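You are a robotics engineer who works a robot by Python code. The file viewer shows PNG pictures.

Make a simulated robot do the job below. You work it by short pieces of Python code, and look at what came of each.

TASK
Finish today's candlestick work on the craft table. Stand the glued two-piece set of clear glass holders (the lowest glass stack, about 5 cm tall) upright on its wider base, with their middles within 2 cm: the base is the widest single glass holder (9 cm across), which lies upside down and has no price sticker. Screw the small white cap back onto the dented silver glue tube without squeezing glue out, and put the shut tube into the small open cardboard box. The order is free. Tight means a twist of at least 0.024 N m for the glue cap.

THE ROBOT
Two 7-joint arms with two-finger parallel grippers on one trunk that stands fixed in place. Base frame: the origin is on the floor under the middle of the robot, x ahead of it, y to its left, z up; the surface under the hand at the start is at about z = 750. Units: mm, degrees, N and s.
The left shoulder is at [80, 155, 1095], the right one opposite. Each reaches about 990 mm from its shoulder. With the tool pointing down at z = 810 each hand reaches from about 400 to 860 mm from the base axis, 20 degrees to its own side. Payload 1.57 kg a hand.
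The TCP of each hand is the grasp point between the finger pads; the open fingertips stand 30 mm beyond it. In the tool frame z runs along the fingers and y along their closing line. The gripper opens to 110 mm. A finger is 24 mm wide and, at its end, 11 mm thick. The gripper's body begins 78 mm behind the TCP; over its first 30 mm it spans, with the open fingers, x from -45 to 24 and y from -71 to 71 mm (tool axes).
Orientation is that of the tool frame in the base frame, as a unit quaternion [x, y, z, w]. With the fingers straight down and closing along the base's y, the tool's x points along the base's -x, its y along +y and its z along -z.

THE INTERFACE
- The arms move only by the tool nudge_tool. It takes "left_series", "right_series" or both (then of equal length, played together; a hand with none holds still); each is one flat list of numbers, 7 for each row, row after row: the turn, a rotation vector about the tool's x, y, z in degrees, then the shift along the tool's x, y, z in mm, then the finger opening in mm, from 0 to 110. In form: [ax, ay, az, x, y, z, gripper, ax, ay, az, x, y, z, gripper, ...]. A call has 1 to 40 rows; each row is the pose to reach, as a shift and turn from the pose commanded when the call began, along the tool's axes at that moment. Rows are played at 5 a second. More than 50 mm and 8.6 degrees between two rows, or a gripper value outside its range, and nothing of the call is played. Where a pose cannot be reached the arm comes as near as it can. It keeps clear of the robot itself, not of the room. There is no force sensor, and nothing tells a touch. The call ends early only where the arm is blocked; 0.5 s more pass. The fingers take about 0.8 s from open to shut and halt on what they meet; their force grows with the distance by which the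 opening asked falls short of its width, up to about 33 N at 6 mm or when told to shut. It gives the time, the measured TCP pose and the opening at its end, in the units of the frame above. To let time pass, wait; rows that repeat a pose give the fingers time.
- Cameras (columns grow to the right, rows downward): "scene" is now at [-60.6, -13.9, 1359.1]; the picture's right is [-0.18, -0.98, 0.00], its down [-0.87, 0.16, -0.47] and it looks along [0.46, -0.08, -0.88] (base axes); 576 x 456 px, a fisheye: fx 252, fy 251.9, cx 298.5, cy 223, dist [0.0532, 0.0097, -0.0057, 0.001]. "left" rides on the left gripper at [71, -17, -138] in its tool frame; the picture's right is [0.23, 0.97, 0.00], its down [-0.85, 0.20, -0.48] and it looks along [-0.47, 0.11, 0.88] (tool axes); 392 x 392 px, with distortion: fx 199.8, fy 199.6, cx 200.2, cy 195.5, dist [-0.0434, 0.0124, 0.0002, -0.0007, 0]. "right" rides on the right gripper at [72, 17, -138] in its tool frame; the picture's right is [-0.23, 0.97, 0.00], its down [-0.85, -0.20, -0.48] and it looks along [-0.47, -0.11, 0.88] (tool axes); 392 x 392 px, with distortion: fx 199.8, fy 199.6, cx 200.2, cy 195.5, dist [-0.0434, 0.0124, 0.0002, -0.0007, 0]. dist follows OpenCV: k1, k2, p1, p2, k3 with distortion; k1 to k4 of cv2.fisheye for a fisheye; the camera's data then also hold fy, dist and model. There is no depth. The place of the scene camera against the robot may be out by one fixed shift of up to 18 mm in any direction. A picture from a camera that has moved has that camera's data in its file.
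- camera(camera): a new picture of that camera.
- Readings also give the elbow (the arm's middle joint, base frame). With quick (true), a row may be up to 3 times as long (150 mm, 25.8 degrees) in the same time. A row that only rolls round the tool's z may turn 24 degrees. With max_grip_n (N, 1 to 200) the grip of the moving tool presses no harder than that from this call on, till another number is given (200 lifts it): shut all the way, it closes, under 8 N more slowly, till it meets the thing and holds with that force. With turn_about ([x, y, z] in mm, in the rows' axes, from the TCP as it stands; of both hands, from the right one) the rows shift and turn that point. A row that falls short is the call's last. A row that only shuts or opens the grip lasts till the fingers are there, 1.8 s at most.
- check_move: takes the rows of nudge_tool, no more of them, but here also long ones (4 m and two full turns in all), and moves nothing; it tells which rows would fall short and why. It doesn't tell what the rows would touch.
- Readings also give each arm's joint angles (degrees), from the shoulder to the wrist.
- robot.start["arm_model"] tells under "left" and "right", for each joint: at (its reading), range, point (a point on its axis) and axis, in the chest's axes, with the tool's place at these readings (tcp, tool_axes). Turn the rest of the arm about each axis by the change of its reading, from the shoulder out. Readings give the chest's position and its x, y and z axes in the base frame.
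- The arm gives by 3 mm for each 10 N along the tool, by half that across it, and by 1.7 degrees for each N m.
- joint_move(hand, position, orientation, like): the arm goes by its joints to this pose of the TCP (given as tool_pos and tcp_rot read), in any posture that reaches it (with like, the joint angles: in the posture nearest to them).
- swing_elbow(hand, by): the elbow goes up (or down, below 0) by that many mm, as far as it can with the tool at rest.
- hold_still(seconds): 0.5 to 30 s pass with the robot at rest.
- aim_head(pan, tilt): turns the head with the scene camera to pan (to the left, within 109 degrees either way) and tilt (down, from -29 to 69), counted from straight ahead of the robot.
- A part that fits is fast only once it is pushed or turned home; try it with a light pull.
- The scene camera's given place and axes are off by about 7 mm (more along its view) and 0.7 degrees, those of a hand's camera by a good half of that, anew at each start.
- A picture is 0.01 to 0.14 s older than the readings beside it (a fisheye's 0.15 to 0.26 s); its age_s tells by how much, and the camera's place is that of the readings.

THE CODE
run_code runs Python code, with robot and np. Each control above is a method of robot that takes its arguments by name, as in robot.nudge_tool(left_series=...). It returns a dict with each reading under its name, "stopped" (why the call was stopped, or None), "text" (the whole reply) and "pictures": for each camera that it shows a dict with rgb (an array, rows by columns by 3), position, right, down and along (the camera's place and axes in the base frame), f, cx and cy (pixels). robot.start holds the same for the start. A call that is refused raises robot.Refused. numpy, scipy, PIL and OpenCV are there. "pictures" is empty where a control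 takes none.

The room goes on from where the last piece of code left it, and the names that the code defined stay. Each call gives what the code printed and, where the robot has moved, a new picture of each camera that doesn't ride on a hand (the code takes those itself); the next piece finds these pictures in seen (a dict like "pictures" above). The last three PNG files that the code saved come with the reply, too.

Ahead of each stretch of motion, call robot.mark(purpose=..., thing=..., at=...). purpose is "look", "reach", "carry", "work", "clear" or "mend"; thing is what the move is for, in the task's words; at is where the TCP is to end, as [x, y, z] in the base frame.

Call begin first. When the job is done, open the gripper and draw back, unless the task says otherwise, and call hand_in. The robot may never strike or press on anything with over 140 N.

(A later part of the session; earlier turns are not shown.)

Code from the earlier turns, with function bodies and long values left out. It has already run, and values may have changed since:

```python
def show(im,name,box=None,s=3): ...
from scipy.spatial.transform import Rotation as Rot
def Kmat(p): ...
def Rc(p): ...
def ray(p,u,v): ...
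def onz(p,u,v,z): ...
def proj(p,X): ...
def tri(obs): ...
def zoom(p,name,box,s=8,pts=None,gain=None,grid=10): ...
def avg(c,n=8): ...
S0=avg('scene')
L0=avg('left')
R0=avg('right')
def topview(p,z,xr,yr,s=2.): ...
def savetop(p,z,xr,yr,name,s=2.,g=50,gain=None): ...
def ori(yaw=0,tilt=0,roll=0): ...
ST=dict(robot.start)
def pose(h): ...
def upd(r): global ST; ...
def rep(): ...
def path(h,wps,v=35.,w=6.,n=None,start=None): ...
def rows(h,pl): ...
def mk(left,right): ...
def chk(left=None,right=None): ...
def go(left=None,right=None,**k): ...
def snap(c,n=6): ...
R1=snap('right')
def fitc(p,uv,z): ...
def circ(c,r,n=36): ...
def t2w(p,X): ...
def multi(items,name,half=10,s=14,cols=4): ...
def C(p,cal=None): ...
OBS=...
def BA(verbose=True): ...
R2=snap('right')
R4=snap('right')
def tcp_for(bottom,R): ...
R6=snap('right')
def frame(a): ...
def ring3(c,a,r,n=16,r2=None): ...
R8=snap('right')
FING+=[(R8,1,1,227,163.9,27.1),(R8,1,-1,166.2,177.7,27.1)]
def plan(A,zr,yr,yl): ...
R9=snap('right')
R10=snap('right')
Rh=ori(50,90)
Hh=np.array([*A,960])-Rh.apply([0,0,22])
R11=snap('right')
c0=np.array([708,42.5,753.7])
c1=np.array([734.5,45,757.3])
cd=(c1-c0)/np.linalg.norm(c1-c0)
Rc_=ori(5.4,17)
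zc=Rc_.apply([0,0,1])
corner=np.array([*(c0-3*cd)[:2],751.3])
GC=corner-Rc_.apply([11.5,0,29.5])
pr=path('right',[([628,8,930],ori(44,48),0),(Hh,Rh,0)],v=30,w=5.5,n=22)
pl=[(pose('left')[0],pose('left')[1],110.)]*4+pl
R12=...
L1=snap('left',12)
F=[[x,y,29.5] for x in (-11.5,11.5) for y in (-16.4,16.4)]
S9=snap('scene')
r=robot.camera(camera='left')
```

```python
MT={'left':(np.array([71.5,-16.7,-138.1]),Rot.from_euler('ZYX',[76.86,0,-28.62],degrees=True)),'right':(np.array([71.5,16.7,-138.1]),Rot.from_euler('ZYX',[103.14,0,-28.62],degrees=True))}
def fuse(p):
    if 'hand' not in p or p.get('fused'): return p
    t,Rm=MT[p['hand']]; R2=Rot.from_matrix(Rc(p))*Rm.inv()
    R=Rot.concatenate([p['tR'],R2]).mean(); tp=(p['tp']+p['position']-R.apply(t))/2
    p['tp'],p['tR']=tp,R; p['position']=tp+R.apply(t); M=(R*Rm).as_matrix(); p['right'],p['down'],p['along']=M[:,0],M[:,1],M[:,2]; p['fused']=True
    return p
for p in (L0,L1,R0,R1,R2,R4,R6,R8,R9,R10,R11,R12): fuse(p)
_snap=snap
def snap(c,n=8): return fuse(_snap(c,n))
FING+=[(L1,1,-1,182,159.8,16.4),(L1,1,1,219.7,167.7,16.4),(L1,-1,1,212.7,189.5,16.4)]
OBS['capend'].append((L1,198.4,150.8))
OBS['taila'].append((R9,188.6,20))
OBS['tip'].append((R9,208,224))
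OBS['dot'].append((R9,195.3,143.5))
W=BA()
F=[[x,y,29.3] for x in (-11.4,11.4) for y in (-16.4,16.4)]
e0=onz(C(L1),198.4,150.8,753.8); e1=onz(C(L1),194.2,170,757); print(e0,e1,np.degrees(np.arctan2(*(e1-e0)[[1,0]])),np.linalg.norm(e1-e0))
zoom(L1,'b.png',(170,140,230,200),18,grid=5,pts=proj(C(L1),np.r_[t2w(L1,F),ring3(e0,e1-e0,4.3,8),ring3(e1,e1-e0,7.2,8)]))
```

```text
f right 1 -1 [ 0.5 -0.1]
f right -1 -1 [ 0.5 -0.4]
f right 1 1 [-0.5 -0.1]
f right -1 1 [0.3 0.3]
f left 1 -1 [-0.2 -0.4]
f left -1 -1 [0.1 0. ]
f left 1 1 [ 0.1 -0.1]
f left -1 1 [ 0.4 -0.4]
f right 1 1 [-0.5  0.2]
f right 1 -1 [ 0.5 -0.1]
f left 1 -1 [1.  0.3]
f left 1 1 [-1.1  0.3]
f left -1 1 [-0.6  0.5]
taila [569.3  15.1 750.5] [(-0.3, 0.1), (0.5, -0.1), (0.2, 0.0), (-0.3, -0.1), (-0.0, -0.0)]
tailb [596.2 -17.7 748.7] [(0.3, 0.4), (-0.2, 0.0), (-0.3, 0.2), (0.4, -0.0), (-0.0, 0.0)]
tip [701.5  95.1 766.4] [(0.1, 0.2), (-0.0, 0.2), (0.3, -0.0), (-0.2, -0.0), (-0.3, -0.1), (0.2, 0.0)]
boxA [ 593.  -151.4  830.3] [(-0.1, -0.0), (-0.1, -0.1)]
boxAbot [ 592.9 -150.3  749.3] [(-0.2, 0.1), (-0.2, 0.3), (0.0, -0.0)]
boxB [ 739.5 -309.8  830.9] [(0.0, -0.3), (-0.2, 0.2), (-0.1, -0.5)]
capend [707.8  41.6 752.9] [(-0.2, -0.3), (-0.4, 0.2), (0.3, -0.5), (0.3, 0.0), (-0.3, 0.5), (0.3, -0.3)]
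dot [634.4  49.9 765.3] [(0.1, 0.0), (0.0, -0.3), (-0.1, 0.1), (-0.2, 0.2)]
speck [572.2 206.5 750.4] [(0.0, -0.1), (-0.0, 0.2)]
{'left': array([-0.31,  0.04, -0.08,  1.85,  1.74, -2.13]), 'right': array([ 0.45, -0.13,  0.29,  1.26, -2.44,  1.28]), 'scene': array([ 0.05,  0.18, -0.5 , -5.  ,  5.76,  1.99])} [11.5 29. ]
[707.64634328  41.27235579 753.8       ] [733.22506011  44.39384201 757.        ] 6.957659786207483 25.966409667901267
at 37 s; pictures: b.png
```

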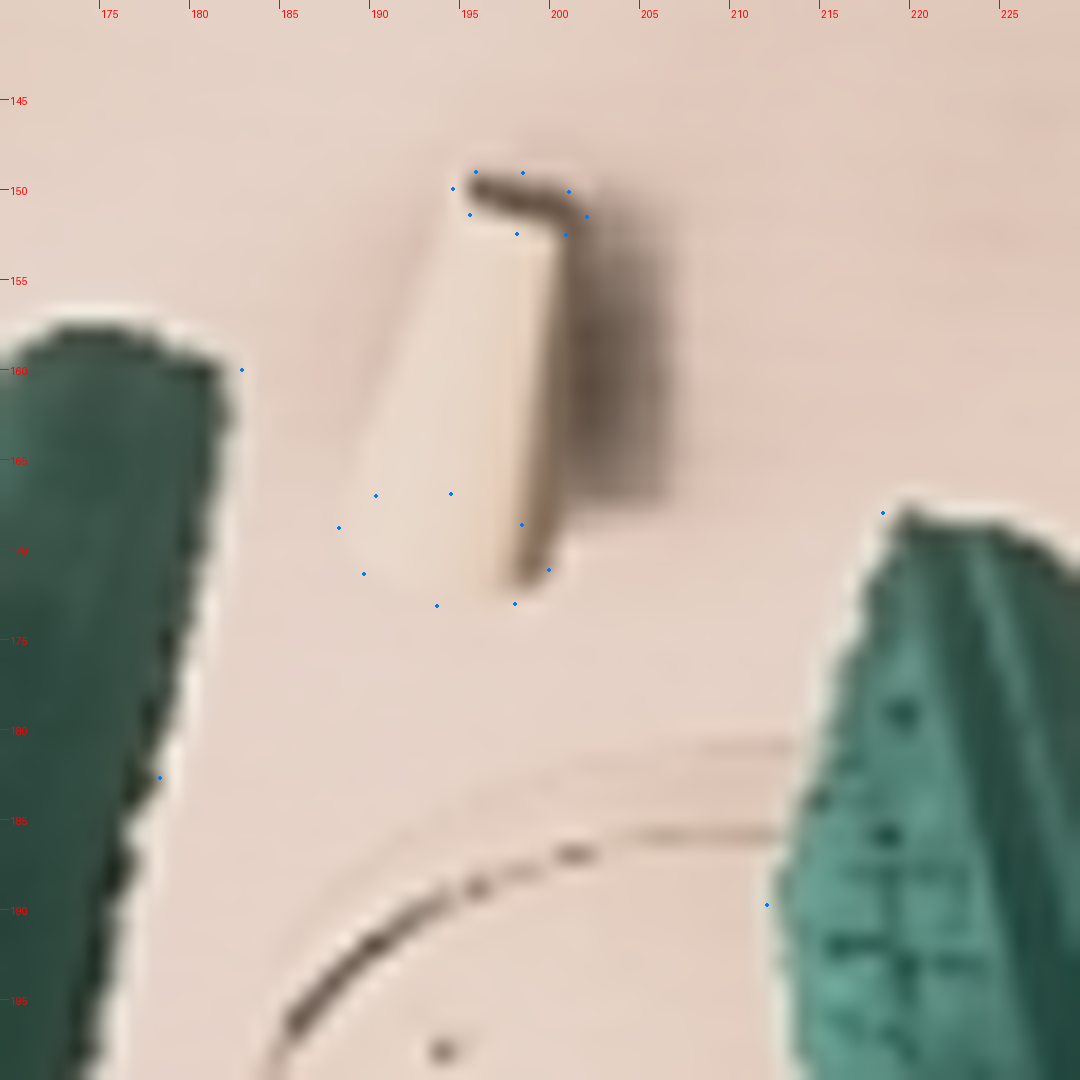

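```python
bx=[[x,y,z] for x in (-45,24) for y in (-71,71) for z in (-78,-108)]
zoom(R12,'a.png',(120,0,290,170),7,grid=10,pts=proj(C(R12),t2w(L1,bx)))
ps=np.r_[circ([795,87,750],46,24),circ([795,87,858],46,24)]
zoom(R6,'b.png',(270,110,392,240),9,grid=10,pts=proj(C(R6),ps))
zoom(L0,'c.png',(105,160,165,220),16,grid=10,pts=proj(C(L0),ps))
```

```text
at 37 s; pictures: a.png, b.png, c.png
```

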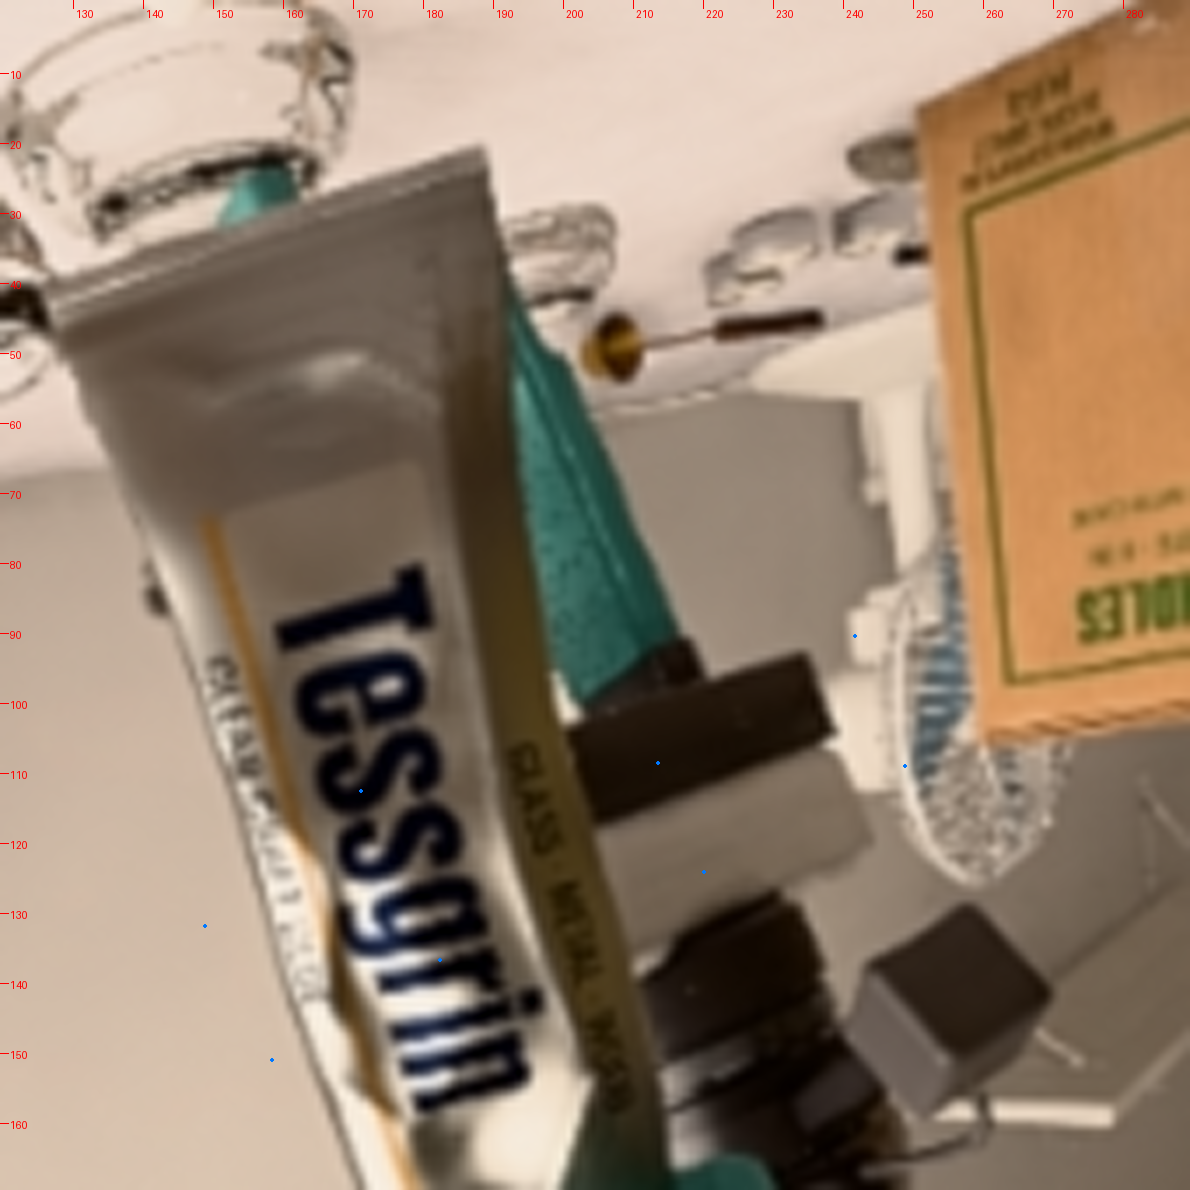

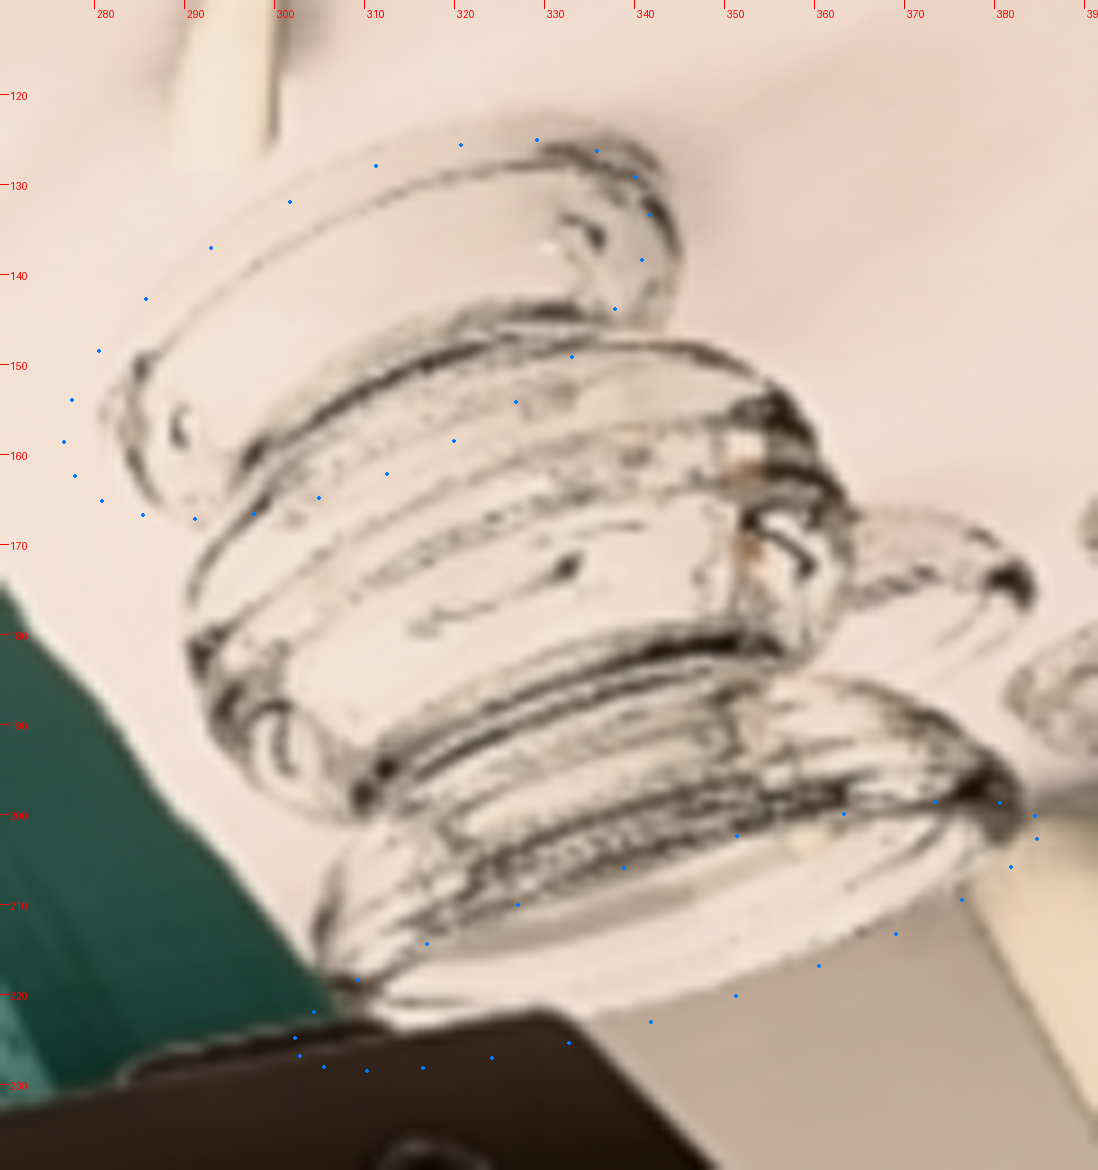

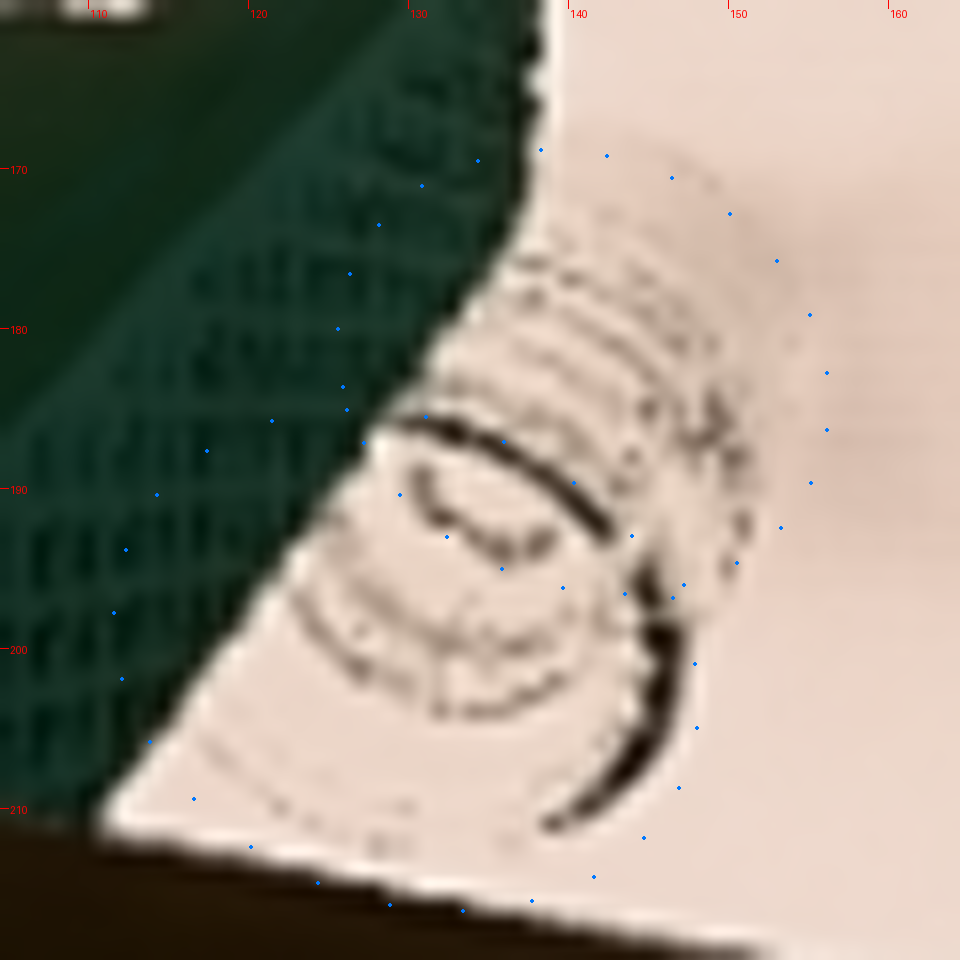

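```python
c0,c1=e0,e1; cd=(c1-c0)/np.linalg.norm(c1-c0)
Rc_=ori(7,6); zc=Rc_.apply([0,0,1])
corner=np.array([*(c0-2.5*cd)[:2],750.7]); GC=corner-Rc_.apply([11.5,0,29.5]); print(GC)
ST['left_tool_pos']=list(L1['tp'].round(2))
robot.mark(purpose='reach',thing='white cap',at=[float(x) for x in GC.round()])
go(left=path('left',[(GC-18*zc,ori(7,8),28),(GC,Rc_,26)],v=12,w=3),max_grip_n=4)
L2=snap('left',12)
F=[[x,y,29.3] for x in (-11.4,11.4) for y in (-13,13)]
zoom(L2,'b.png',(165,140,235,210),16,grid=5,pts=proj(C(L2),np.r_[t2w(L2,F),ring3(e0,e1-e0,4.3,8),ring3(e1,e1-e0,7.2,8)]))
print(L2['tp'],L2['tR'].inv().apply(np.array([c0,c1])-L2['tp']))
```

```text
[713.47481672  41.98984947 781.24047324]
t 38.7 stopped None
left [715.   41.3 782. ] z [ 0.103  0.014 -0.995] x [-0.987 -0.119 -0.104] gap 25.0 q [-12.8, 61.3, -5.2, 78.9, -10.7, 36.0, 25.3] elbow [436.1, 105.6, 1261.5]
right [ 565.6 -106.8  958.5] z [0.641 0.767 0.001] x [ 0.002 -0.001 -1.   ] gap 34.4 q [46.0, 50.5, 22.5, 131.2, -80.4, -66.1, -8.6] elbow [319.3, -409.2, 1275.9]
[715.14498675  41.55887963 782.09114577] [[ 10.37212395   0.57511192  27.36400865]
 [-15.58924031   0.60857264  26.85324722]]
at 39 s; pictures: scene, b.png
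```

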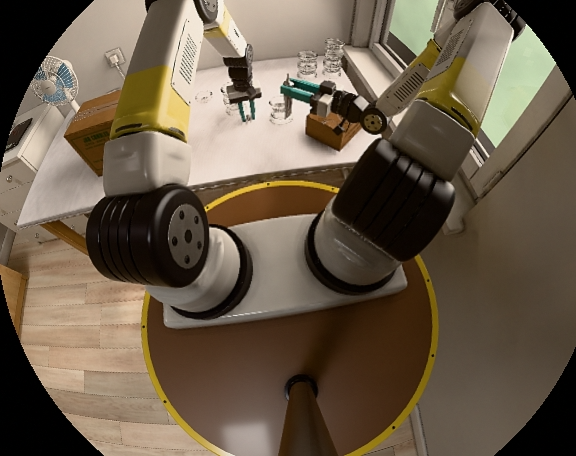

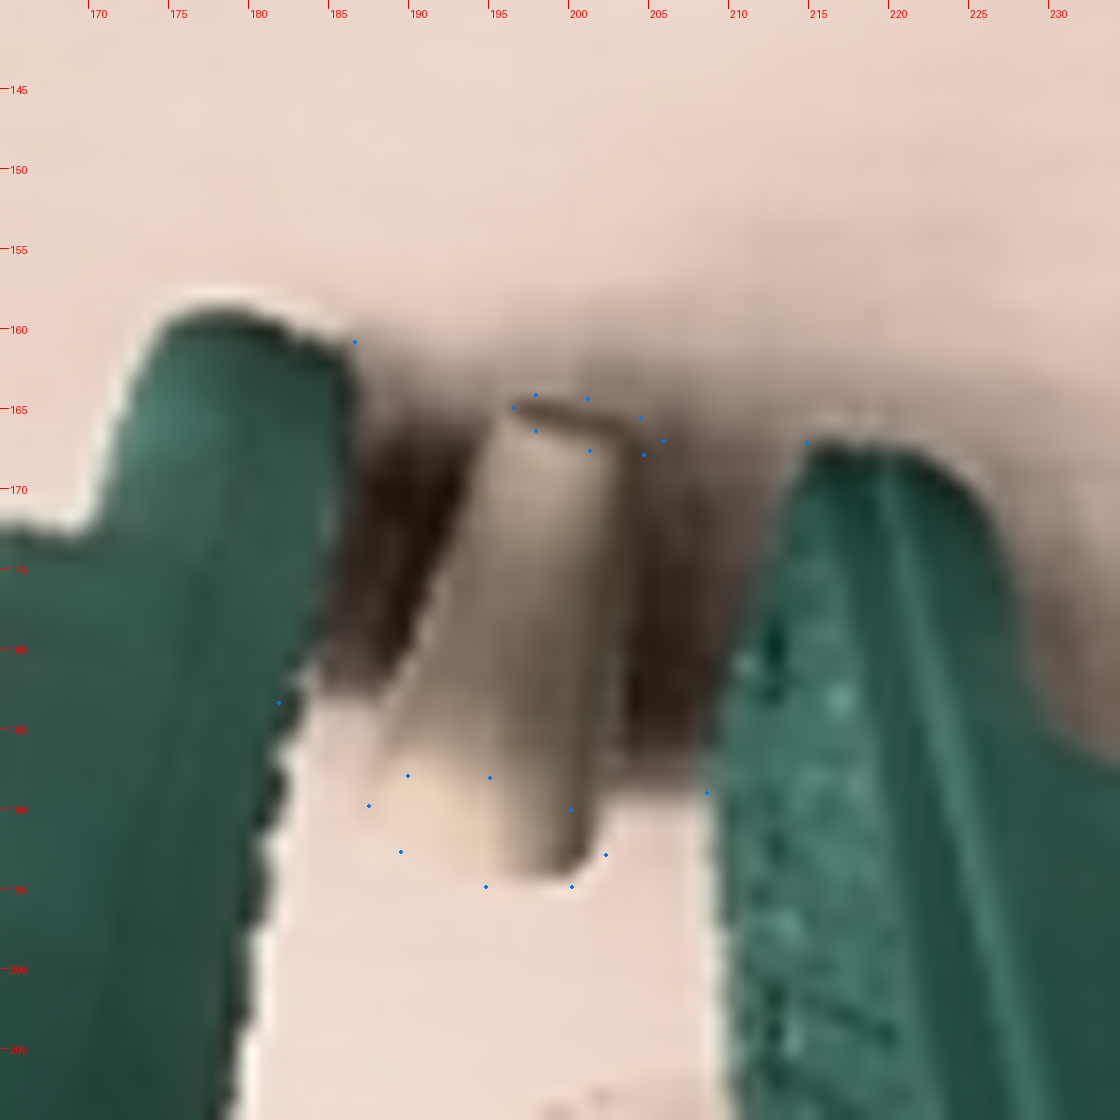

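```python
p,R=pose('left'); q=p+np.array([-1.3,0,-1.3])
go(left=[(q,R,20),(q,R,0)],max_grip_n=6)
L3=snap('left',12)
zoom(L3,'b.png',(165,140,235,210),16,grid=5,pts=proj(C(L3),np.r_[ring3(e0,e1-e0,4.3,8),ring3(e1,e1-e0,7.2,8)]))
print(L3['tp'],L3['tR'].inv().apply(np.array([c0,c1])-L3['tp']))
```

```text
t 40.6 stopped None
left [714.1  40.  780. ] z [ 0.107  0.015 -0.994] x [-0.986 -0.123 -0.108] gap 12.9 q [-13.0, 61.1, -5.3, 79.5, -10.7, 35.3, 25.6] elbow [435.4, 103.9, 1260.8]
right [ 565.6 -107.   958.5] z [0.641 0.767 0.001] x [ 0.002 -0.001 -1.   ] gap 34.4 q [46.0, 50.5, 22.5, 131.2, -80.4, -66.1, -8.6] elbow [319.3, -409.2, 1275.9]
[713.44306693  40.27707605 781.09632307] [[  8.56538898   1.70723407  26.52171381]
 [-17.39820821   1.65309135  26.14340149]]
at 41 s; pictures: scene, b.png
```

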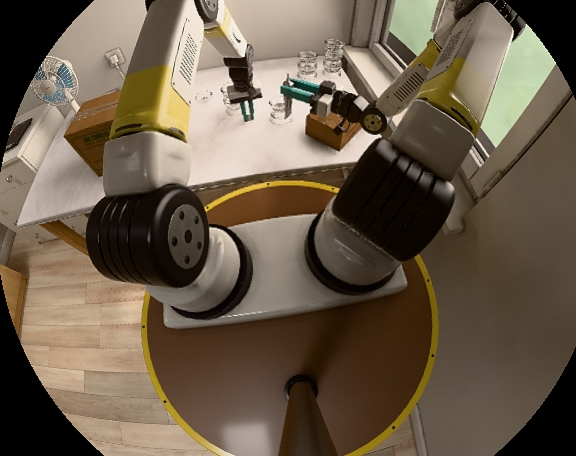

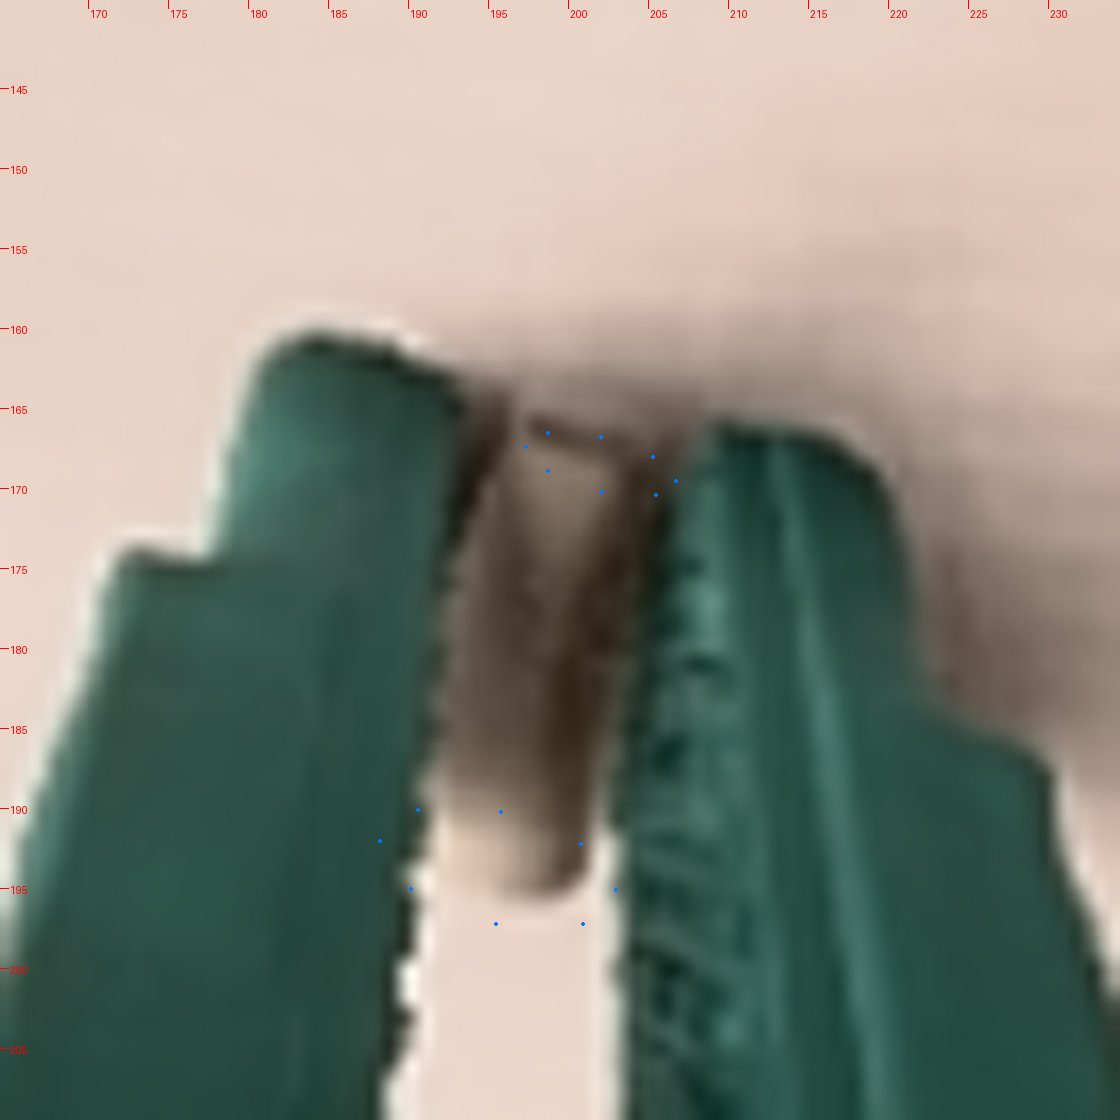

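```python
mouth_t=np.array([-16.2,0.3,26.2]); ctop_t=np.array([9.7,0.3,26.5])
pR,RR=R12['tp'],R12['tR']; tipw=pR+RR.apply([-42.6,0,21.7]); print(tipw)
def at(pt_t,pw,R): return np.array(pw,float)-R.apply(pt_t)
p,R=pose('left')
for yl in (110,120,130):
    Rl=ori(yl,-90)
    Ll=[(p+[-8,0,80],ori(15,6),0),([670,50,960],ori(60,-15),0),([610,-10,1050],ori(yl-20,-55),0),(at(mouth_t,tipw+[0,0,12],Rl),Rl,0),(at(mouth_t,tipw+[0,0,-26],Rl),Rl,0)]
    for t in (-60,-30,0): Ll.append((at([0,0,20],tipw+[0,0,-8],ori(yl,t)),ori(yl,t),25))
    for ro in (90,180,270,300,320): Ll.append((at([0,0,20],tipw+[0,0,-8],ori(yl,0,ro)),ori(yl,0,ro),25))
    print(yl,robot.check_move(**mk(Ll,None))['text'])
```

```text
[ 578.58157484  -90.5210551  1001.2675328 ]
110 every row is in reach
120 every row is in reach
130 every row is in reach
at 41 s; pictures: scene
```

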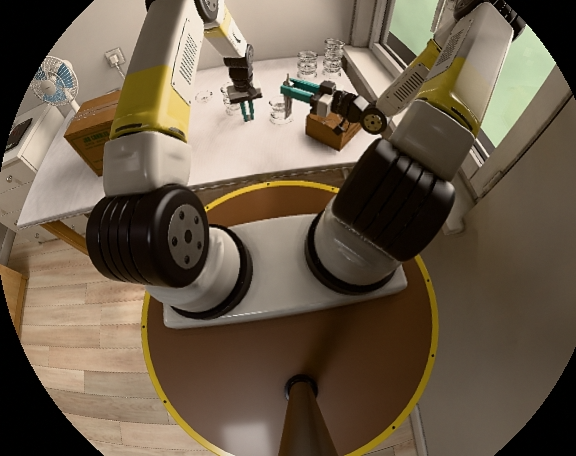

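```python
yl=120; Rl=ori(yl,-90)
robot.mark(purpose='carry',thing='white cap',at=[float(x) for x in at(mouth_t,tipw+[0,0,-22],Rl).round()])
pl=path('left',[(p+[-4,0,35],ori(8,6),0),(p+[-14,4,100],ori(22,4),0),([665,45,975],ori(62,-15),0),([600,-20,1052],ori(100,-55),0),(at(mouth_t,tipw+[-2,5,30],ori(117,-84)),ori(117,-84),0),(at(mouth_t,tipw+[0,0,10],Rl),Rl,0)],v=28,w=6.3)
print(len(pl))
if len(pl)>40: raise SystemExit
r=robot.check_move(**mk(pl,None)); print(r['text'])
if 'every row' in r['text']:
    go(left=pl)
    L4=snap('left',12);R13=snap('right',12)
    zoom(L4,'a.png',(130,130,270,260),9,grid=10,pts=proj(C(L4),np.r_[[tipw],t2w(L4,[mouth_t,ctop_t])]))
    zoom(R13,'b.png',(150,160,270,270),10,grid=10,pts=proj(C(R13),np.r_[[tipw],t2w(L4,[mouth_t,ctop_t])]))
```

```text
36
every row is in reach
t 48.1 stopped None
left [ 564.2  -64.8 1027.2] z [ 0.489 -0.872  0.001] x [0.003 0.003 1.   ] gap 13.0 q [15.3, 41.7, 16.9, 133.0, 116.3, 69.3, -3.7] elbow [360.3, 261.5, 1347.0]
right [ 565.6 -106.5  958.5] z [0.641 0.767 0.001] x [ 0.002 -0.001 -1.   ] gap 34.4 q [46.0, 50.6, 22.5, 131.2, -80.4, -66.1, -8.5] elbow [319.3, -409.2, 1275.9]
at 48 s; pictures: scene, a.png, b.png
```

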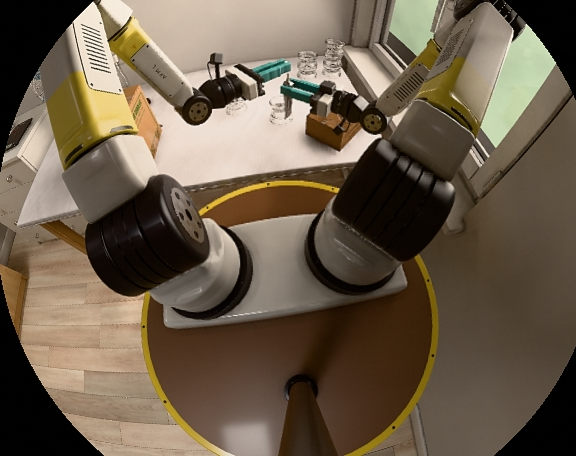

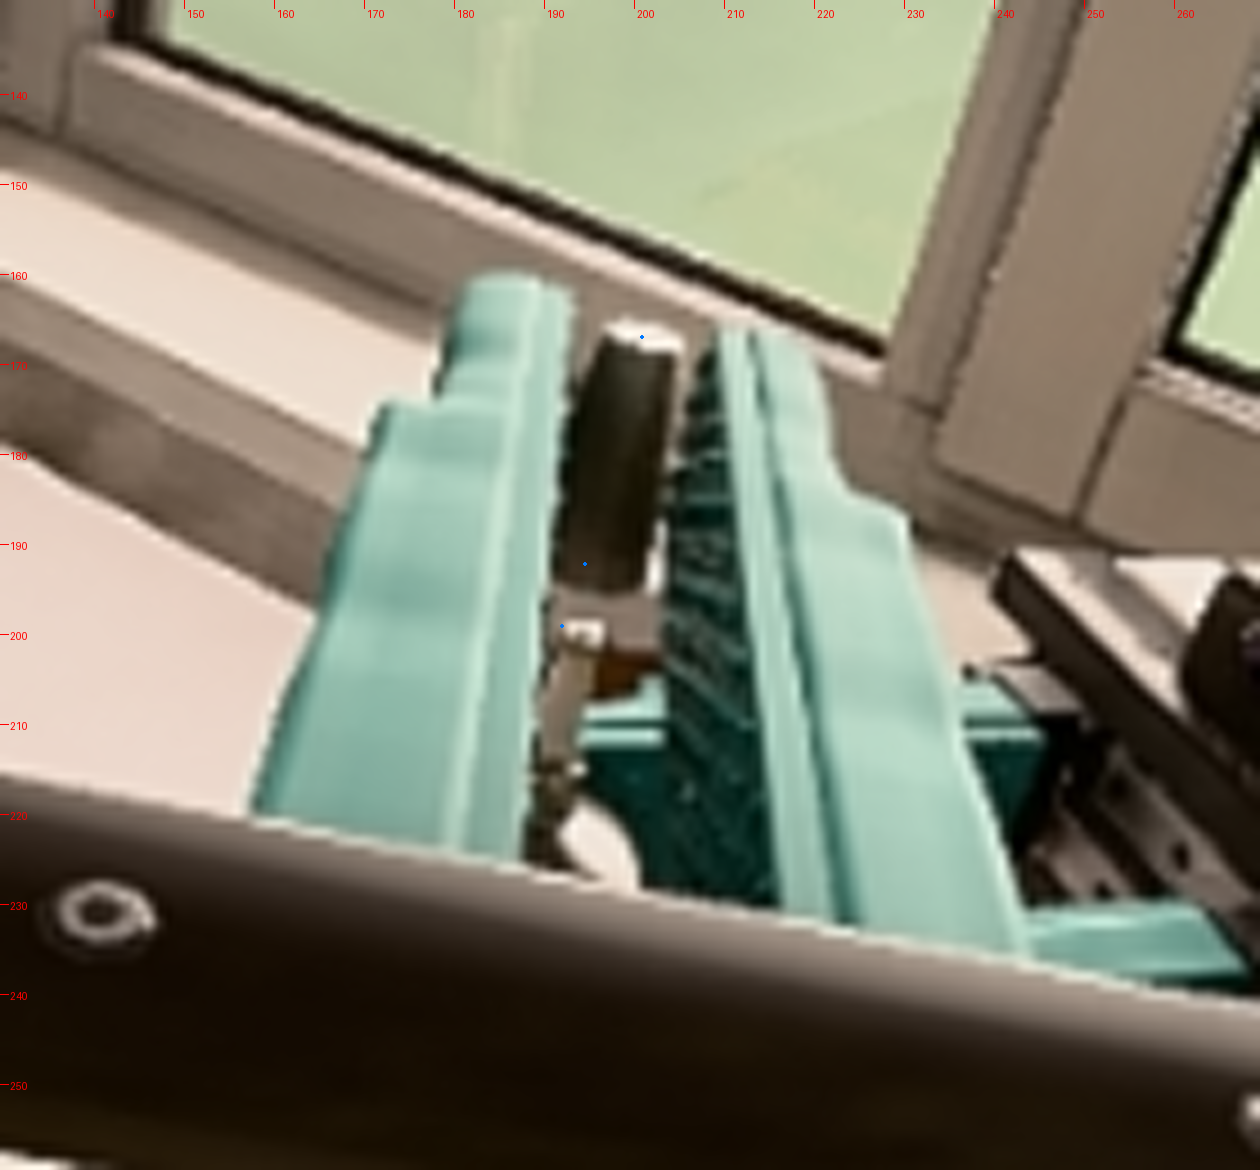

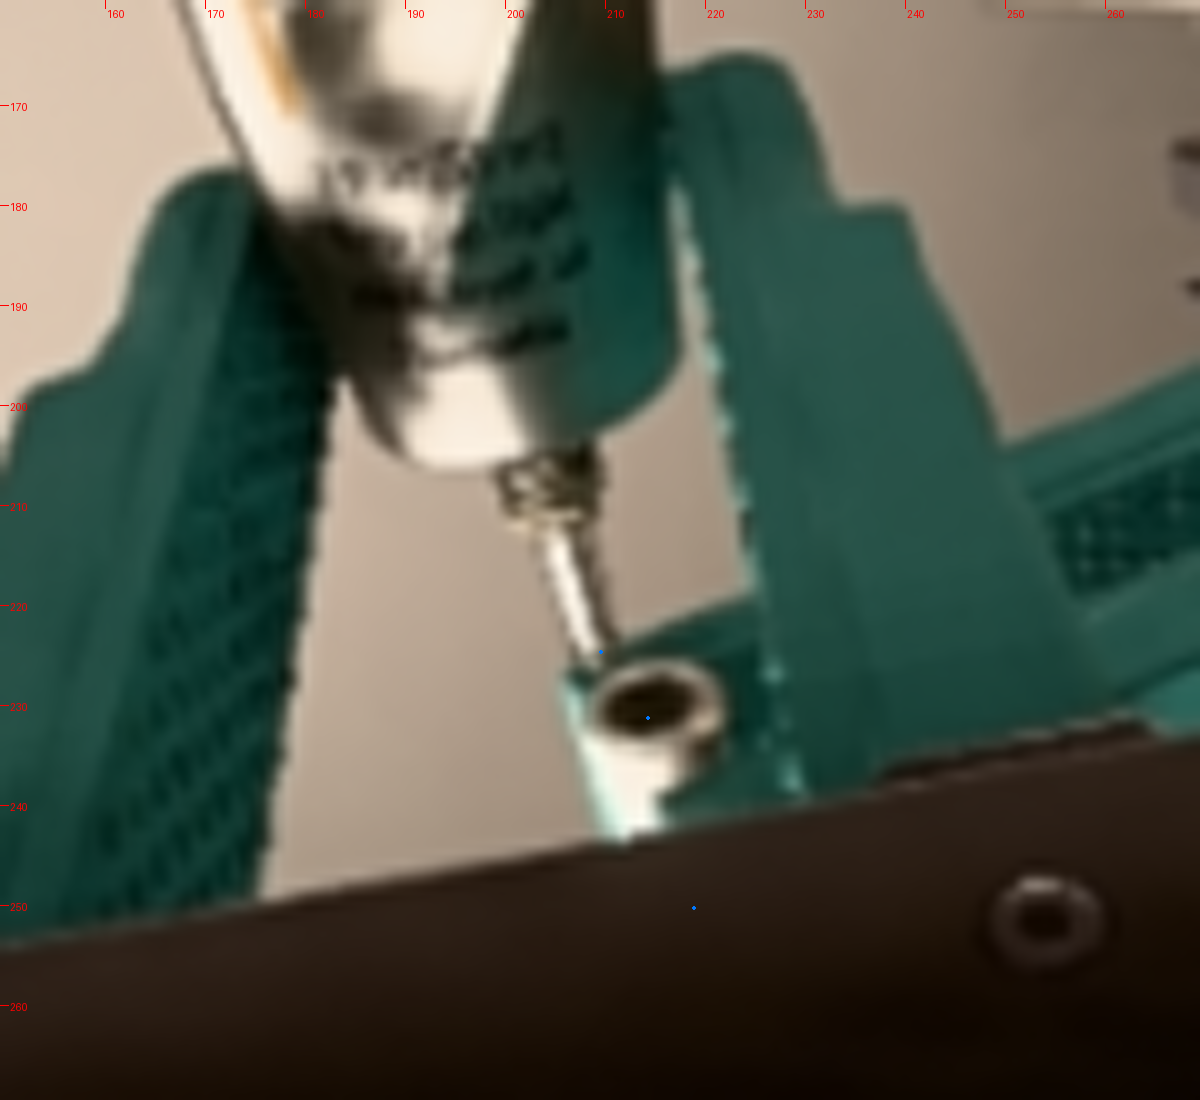

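```python
def align(L,R,tl,tr,ml,mr):
    t,e1_=tri([(C(L),*tl),(C(R),*tr)]); m,e2_=tri([(C(L),*ml),(C(R),*mr)])
    print('tip',t,e1_,'mouth',m,e2_,'mouth-tip',(m-t).round(1)); return t,m
t,m=align(L4,R13,(194.3,199.7),(208.6,223.8),(194.7,192.1),(215.2,230.2))
up=np.array([0,0,1.])
pp=np.r_[ring3(m,up,7,16),ring3(t,up,2.2,8),ring3(t-18*up,up,4.6,12),ring3(t-29.7*up,up,14,24),ring3(m+26*up,up,4.3,8)]
zoom(L4,'a.png',(180,158,220,228),16,grid=5,pts=proj(C(L4),pp))
zoom(R13,'b.png',(185,190,235,250),18,grid=5,pts=proj(C(R13),pp))
```

```text
tip [577.4 -92.9 999.3] [0.9, 0.9] mouth [ 576.4  -87.2 1010.8] [0.6, 0.6] mouth-tip [-1.   5.7 11.5]
at 48 s; pictures: a.png, b.png
```

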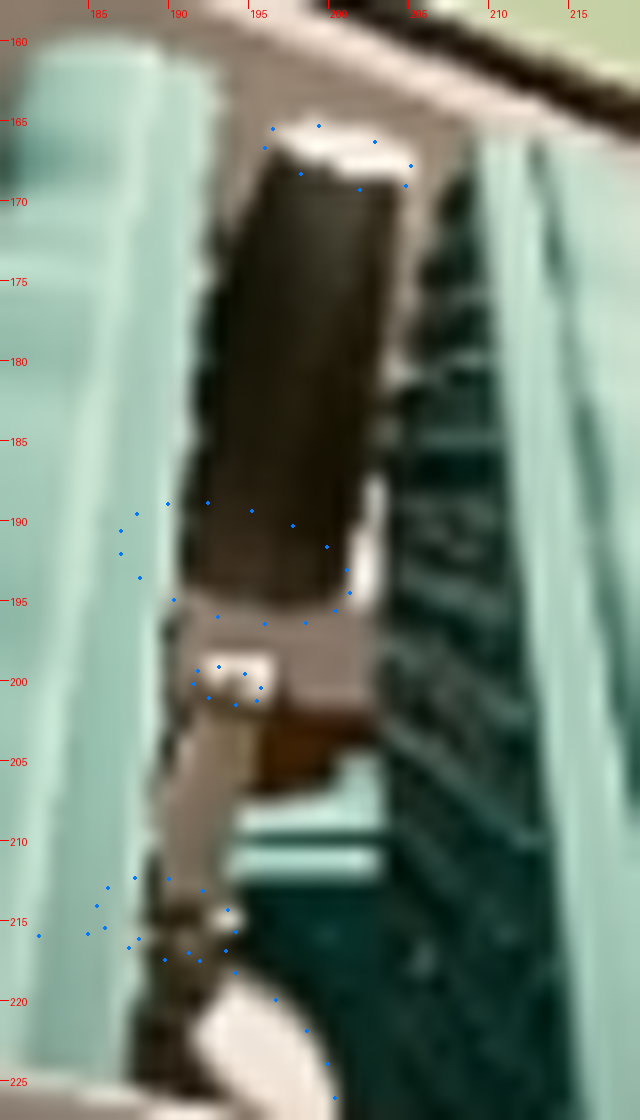

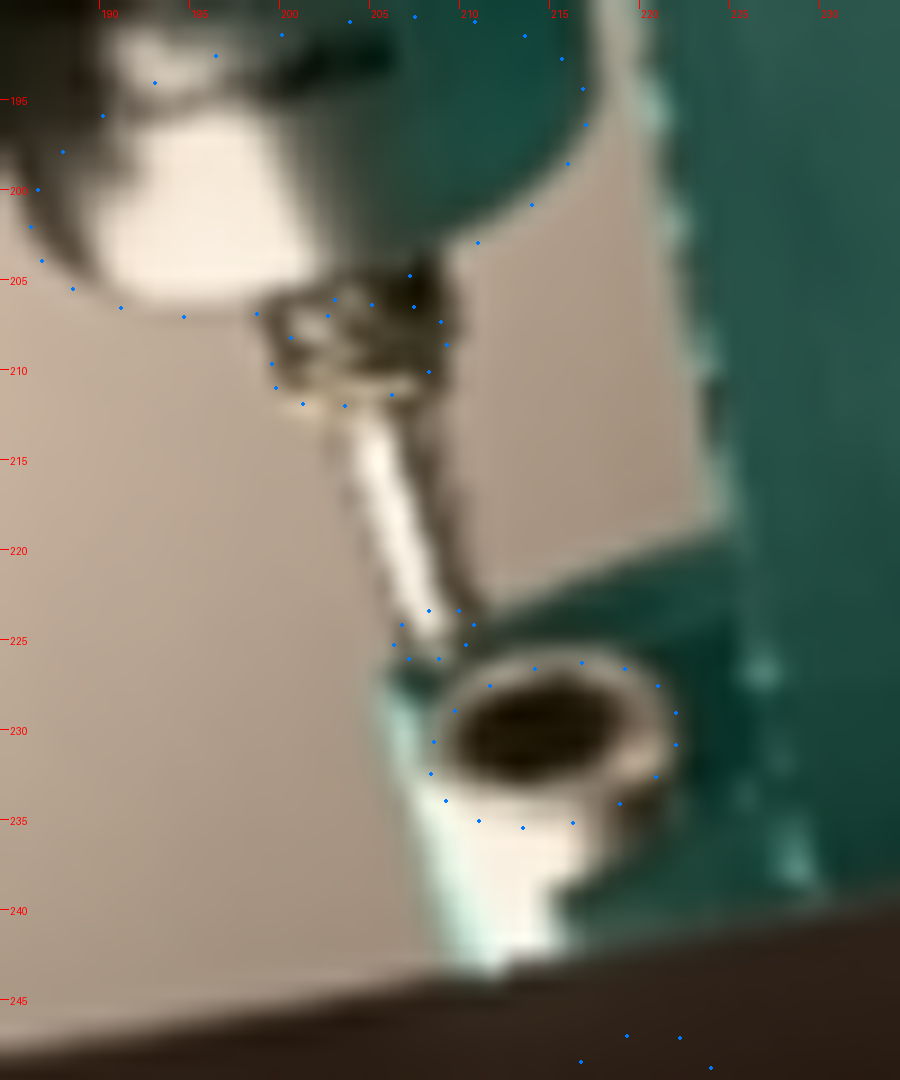

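```python
p,R=pose('left')
go(left=[(p+[0.5,-3,-2.5],R,0),(p+[0.9,-5.2,-6],R,0),(p+[1,-5.7,-8.5],R,0)])
L5=snap('left',12);R14=snap('right',12)
m2=m+[1,-5.7,-8.5]
pp=np.r_[ring3(m2,up,7,16),ring3(t,up,2.2,8),ring3(t-18*up,up,4.6,12)]
zoom(L5,'a.png',(180,158,220,228),16,grid=5,pts=proj(C(L5),pp))
zoom(R14,'b.png',(185,190,235,250),18,grid=5,pts=proj(C(R14),pp))
```

```text
t 49.2 stopped None
left [ 564.5  -68.5 1017.4] z [ 0.492 -0.871 -0.   ] x [0.005 0.002 1.   ] gap 13.0 q [14.8, 43.4, 16.8, 132.5, 116.8, 69.5, -5.0] elbow [366.6, 260.0, 1341.2]
right [ 565.6 -106.5  958.5] z [0.641 0.767 0.001] x [ 0.002 -0.001 -1.   ] gap 34.4 q [45.9, 50.6, 22.5, 131.2, -80.4, -66.1, -8.5] elbow [319.3, -409.2, 1275.9]
at 49 s; pictures: scene, a.png, b.png
```

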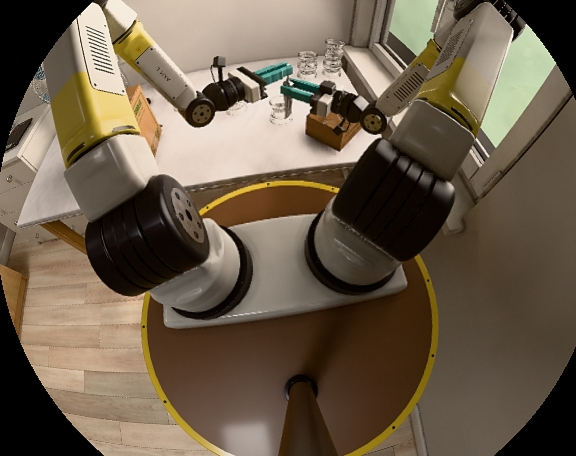

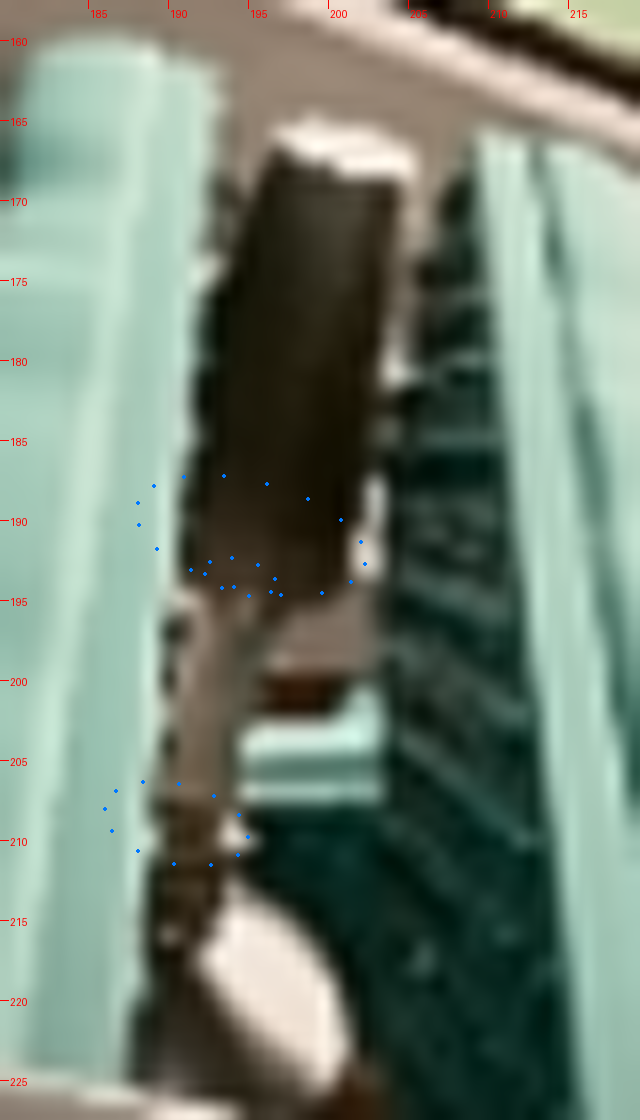

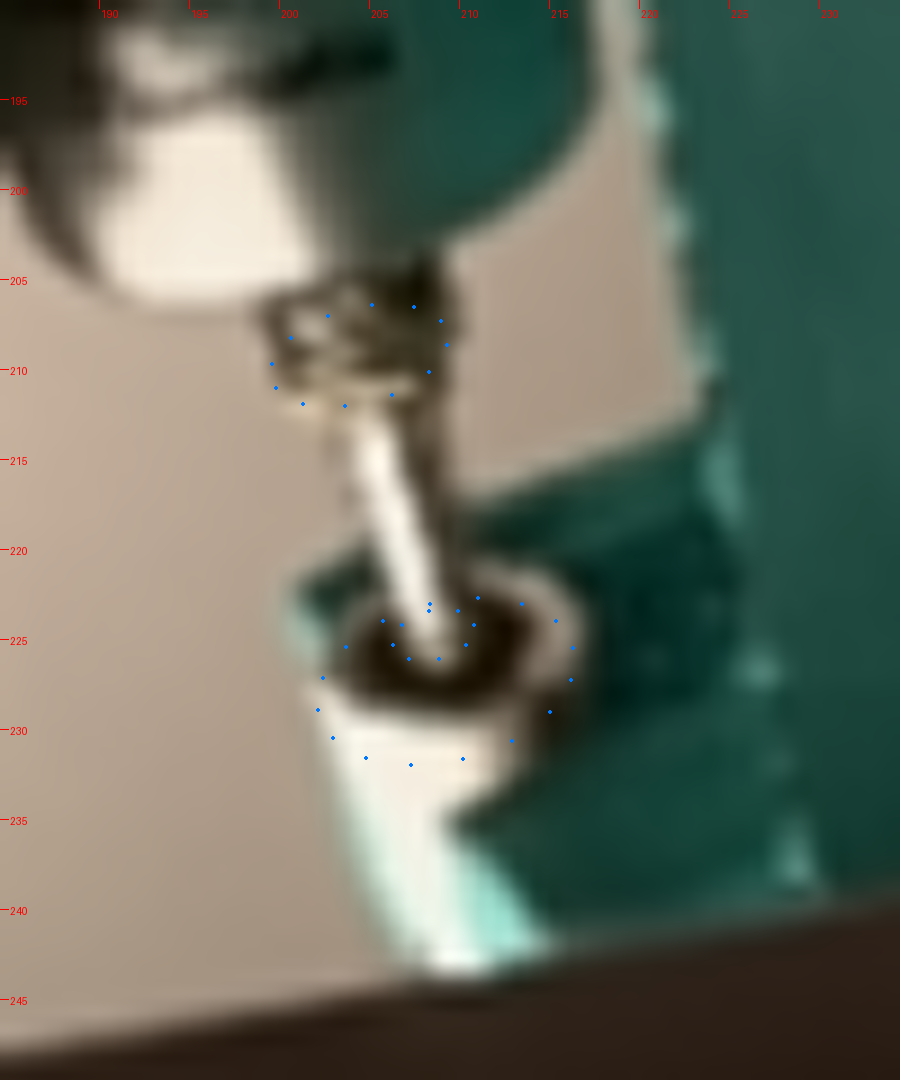

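```python
p,R=pose('left')
go(left=[(p+[0.4,-0.4,-3],R,0),(p+[0.5,-0.5,-8],R,0),(p+[0.5,-0.5,-13],R,0),(p+[0.5,-0.5,-16.5],R,0)])
L6=snap('left',12);R15=snap('right',12)
m2=t+[0,0,-15]
pp=np.r_[ring3(m2,up,7,16),ring3(t-18*up,up,4.6,12)]
zoom(L6,'a.png',(180,158,220,228),16,grid=5,pts=proj(C(L6),pp))
zoom(R15,'b.png',(185,190,235,250),18,grid=5,pts=proj(C(R15),pp))
```

```text
t 50.3 stopped None
left [ 566.2  -70.3 1002.3] z [ 0.49  -0.872  0.   ] x [0.003 0.002 1.   ] gap 13.0 q [14.7, 46.0, 16.3, 131.9, 116.7, 70.2, -6.8] elbow [381.8, 260.1, 1327.3]
right [ 565.6 -106.5  958.5] z [ 0.644  0.765 -0.001] x [ 0.001 -0.001 -1.   ] gap 34.4 q [46.0, 50.6, 22.5, 131.2, -80.4, -66.1, -8.6] elbow [319.3, -409.2, 1275.9]
at 50 s; pictures: scene, a.png, b.png
```

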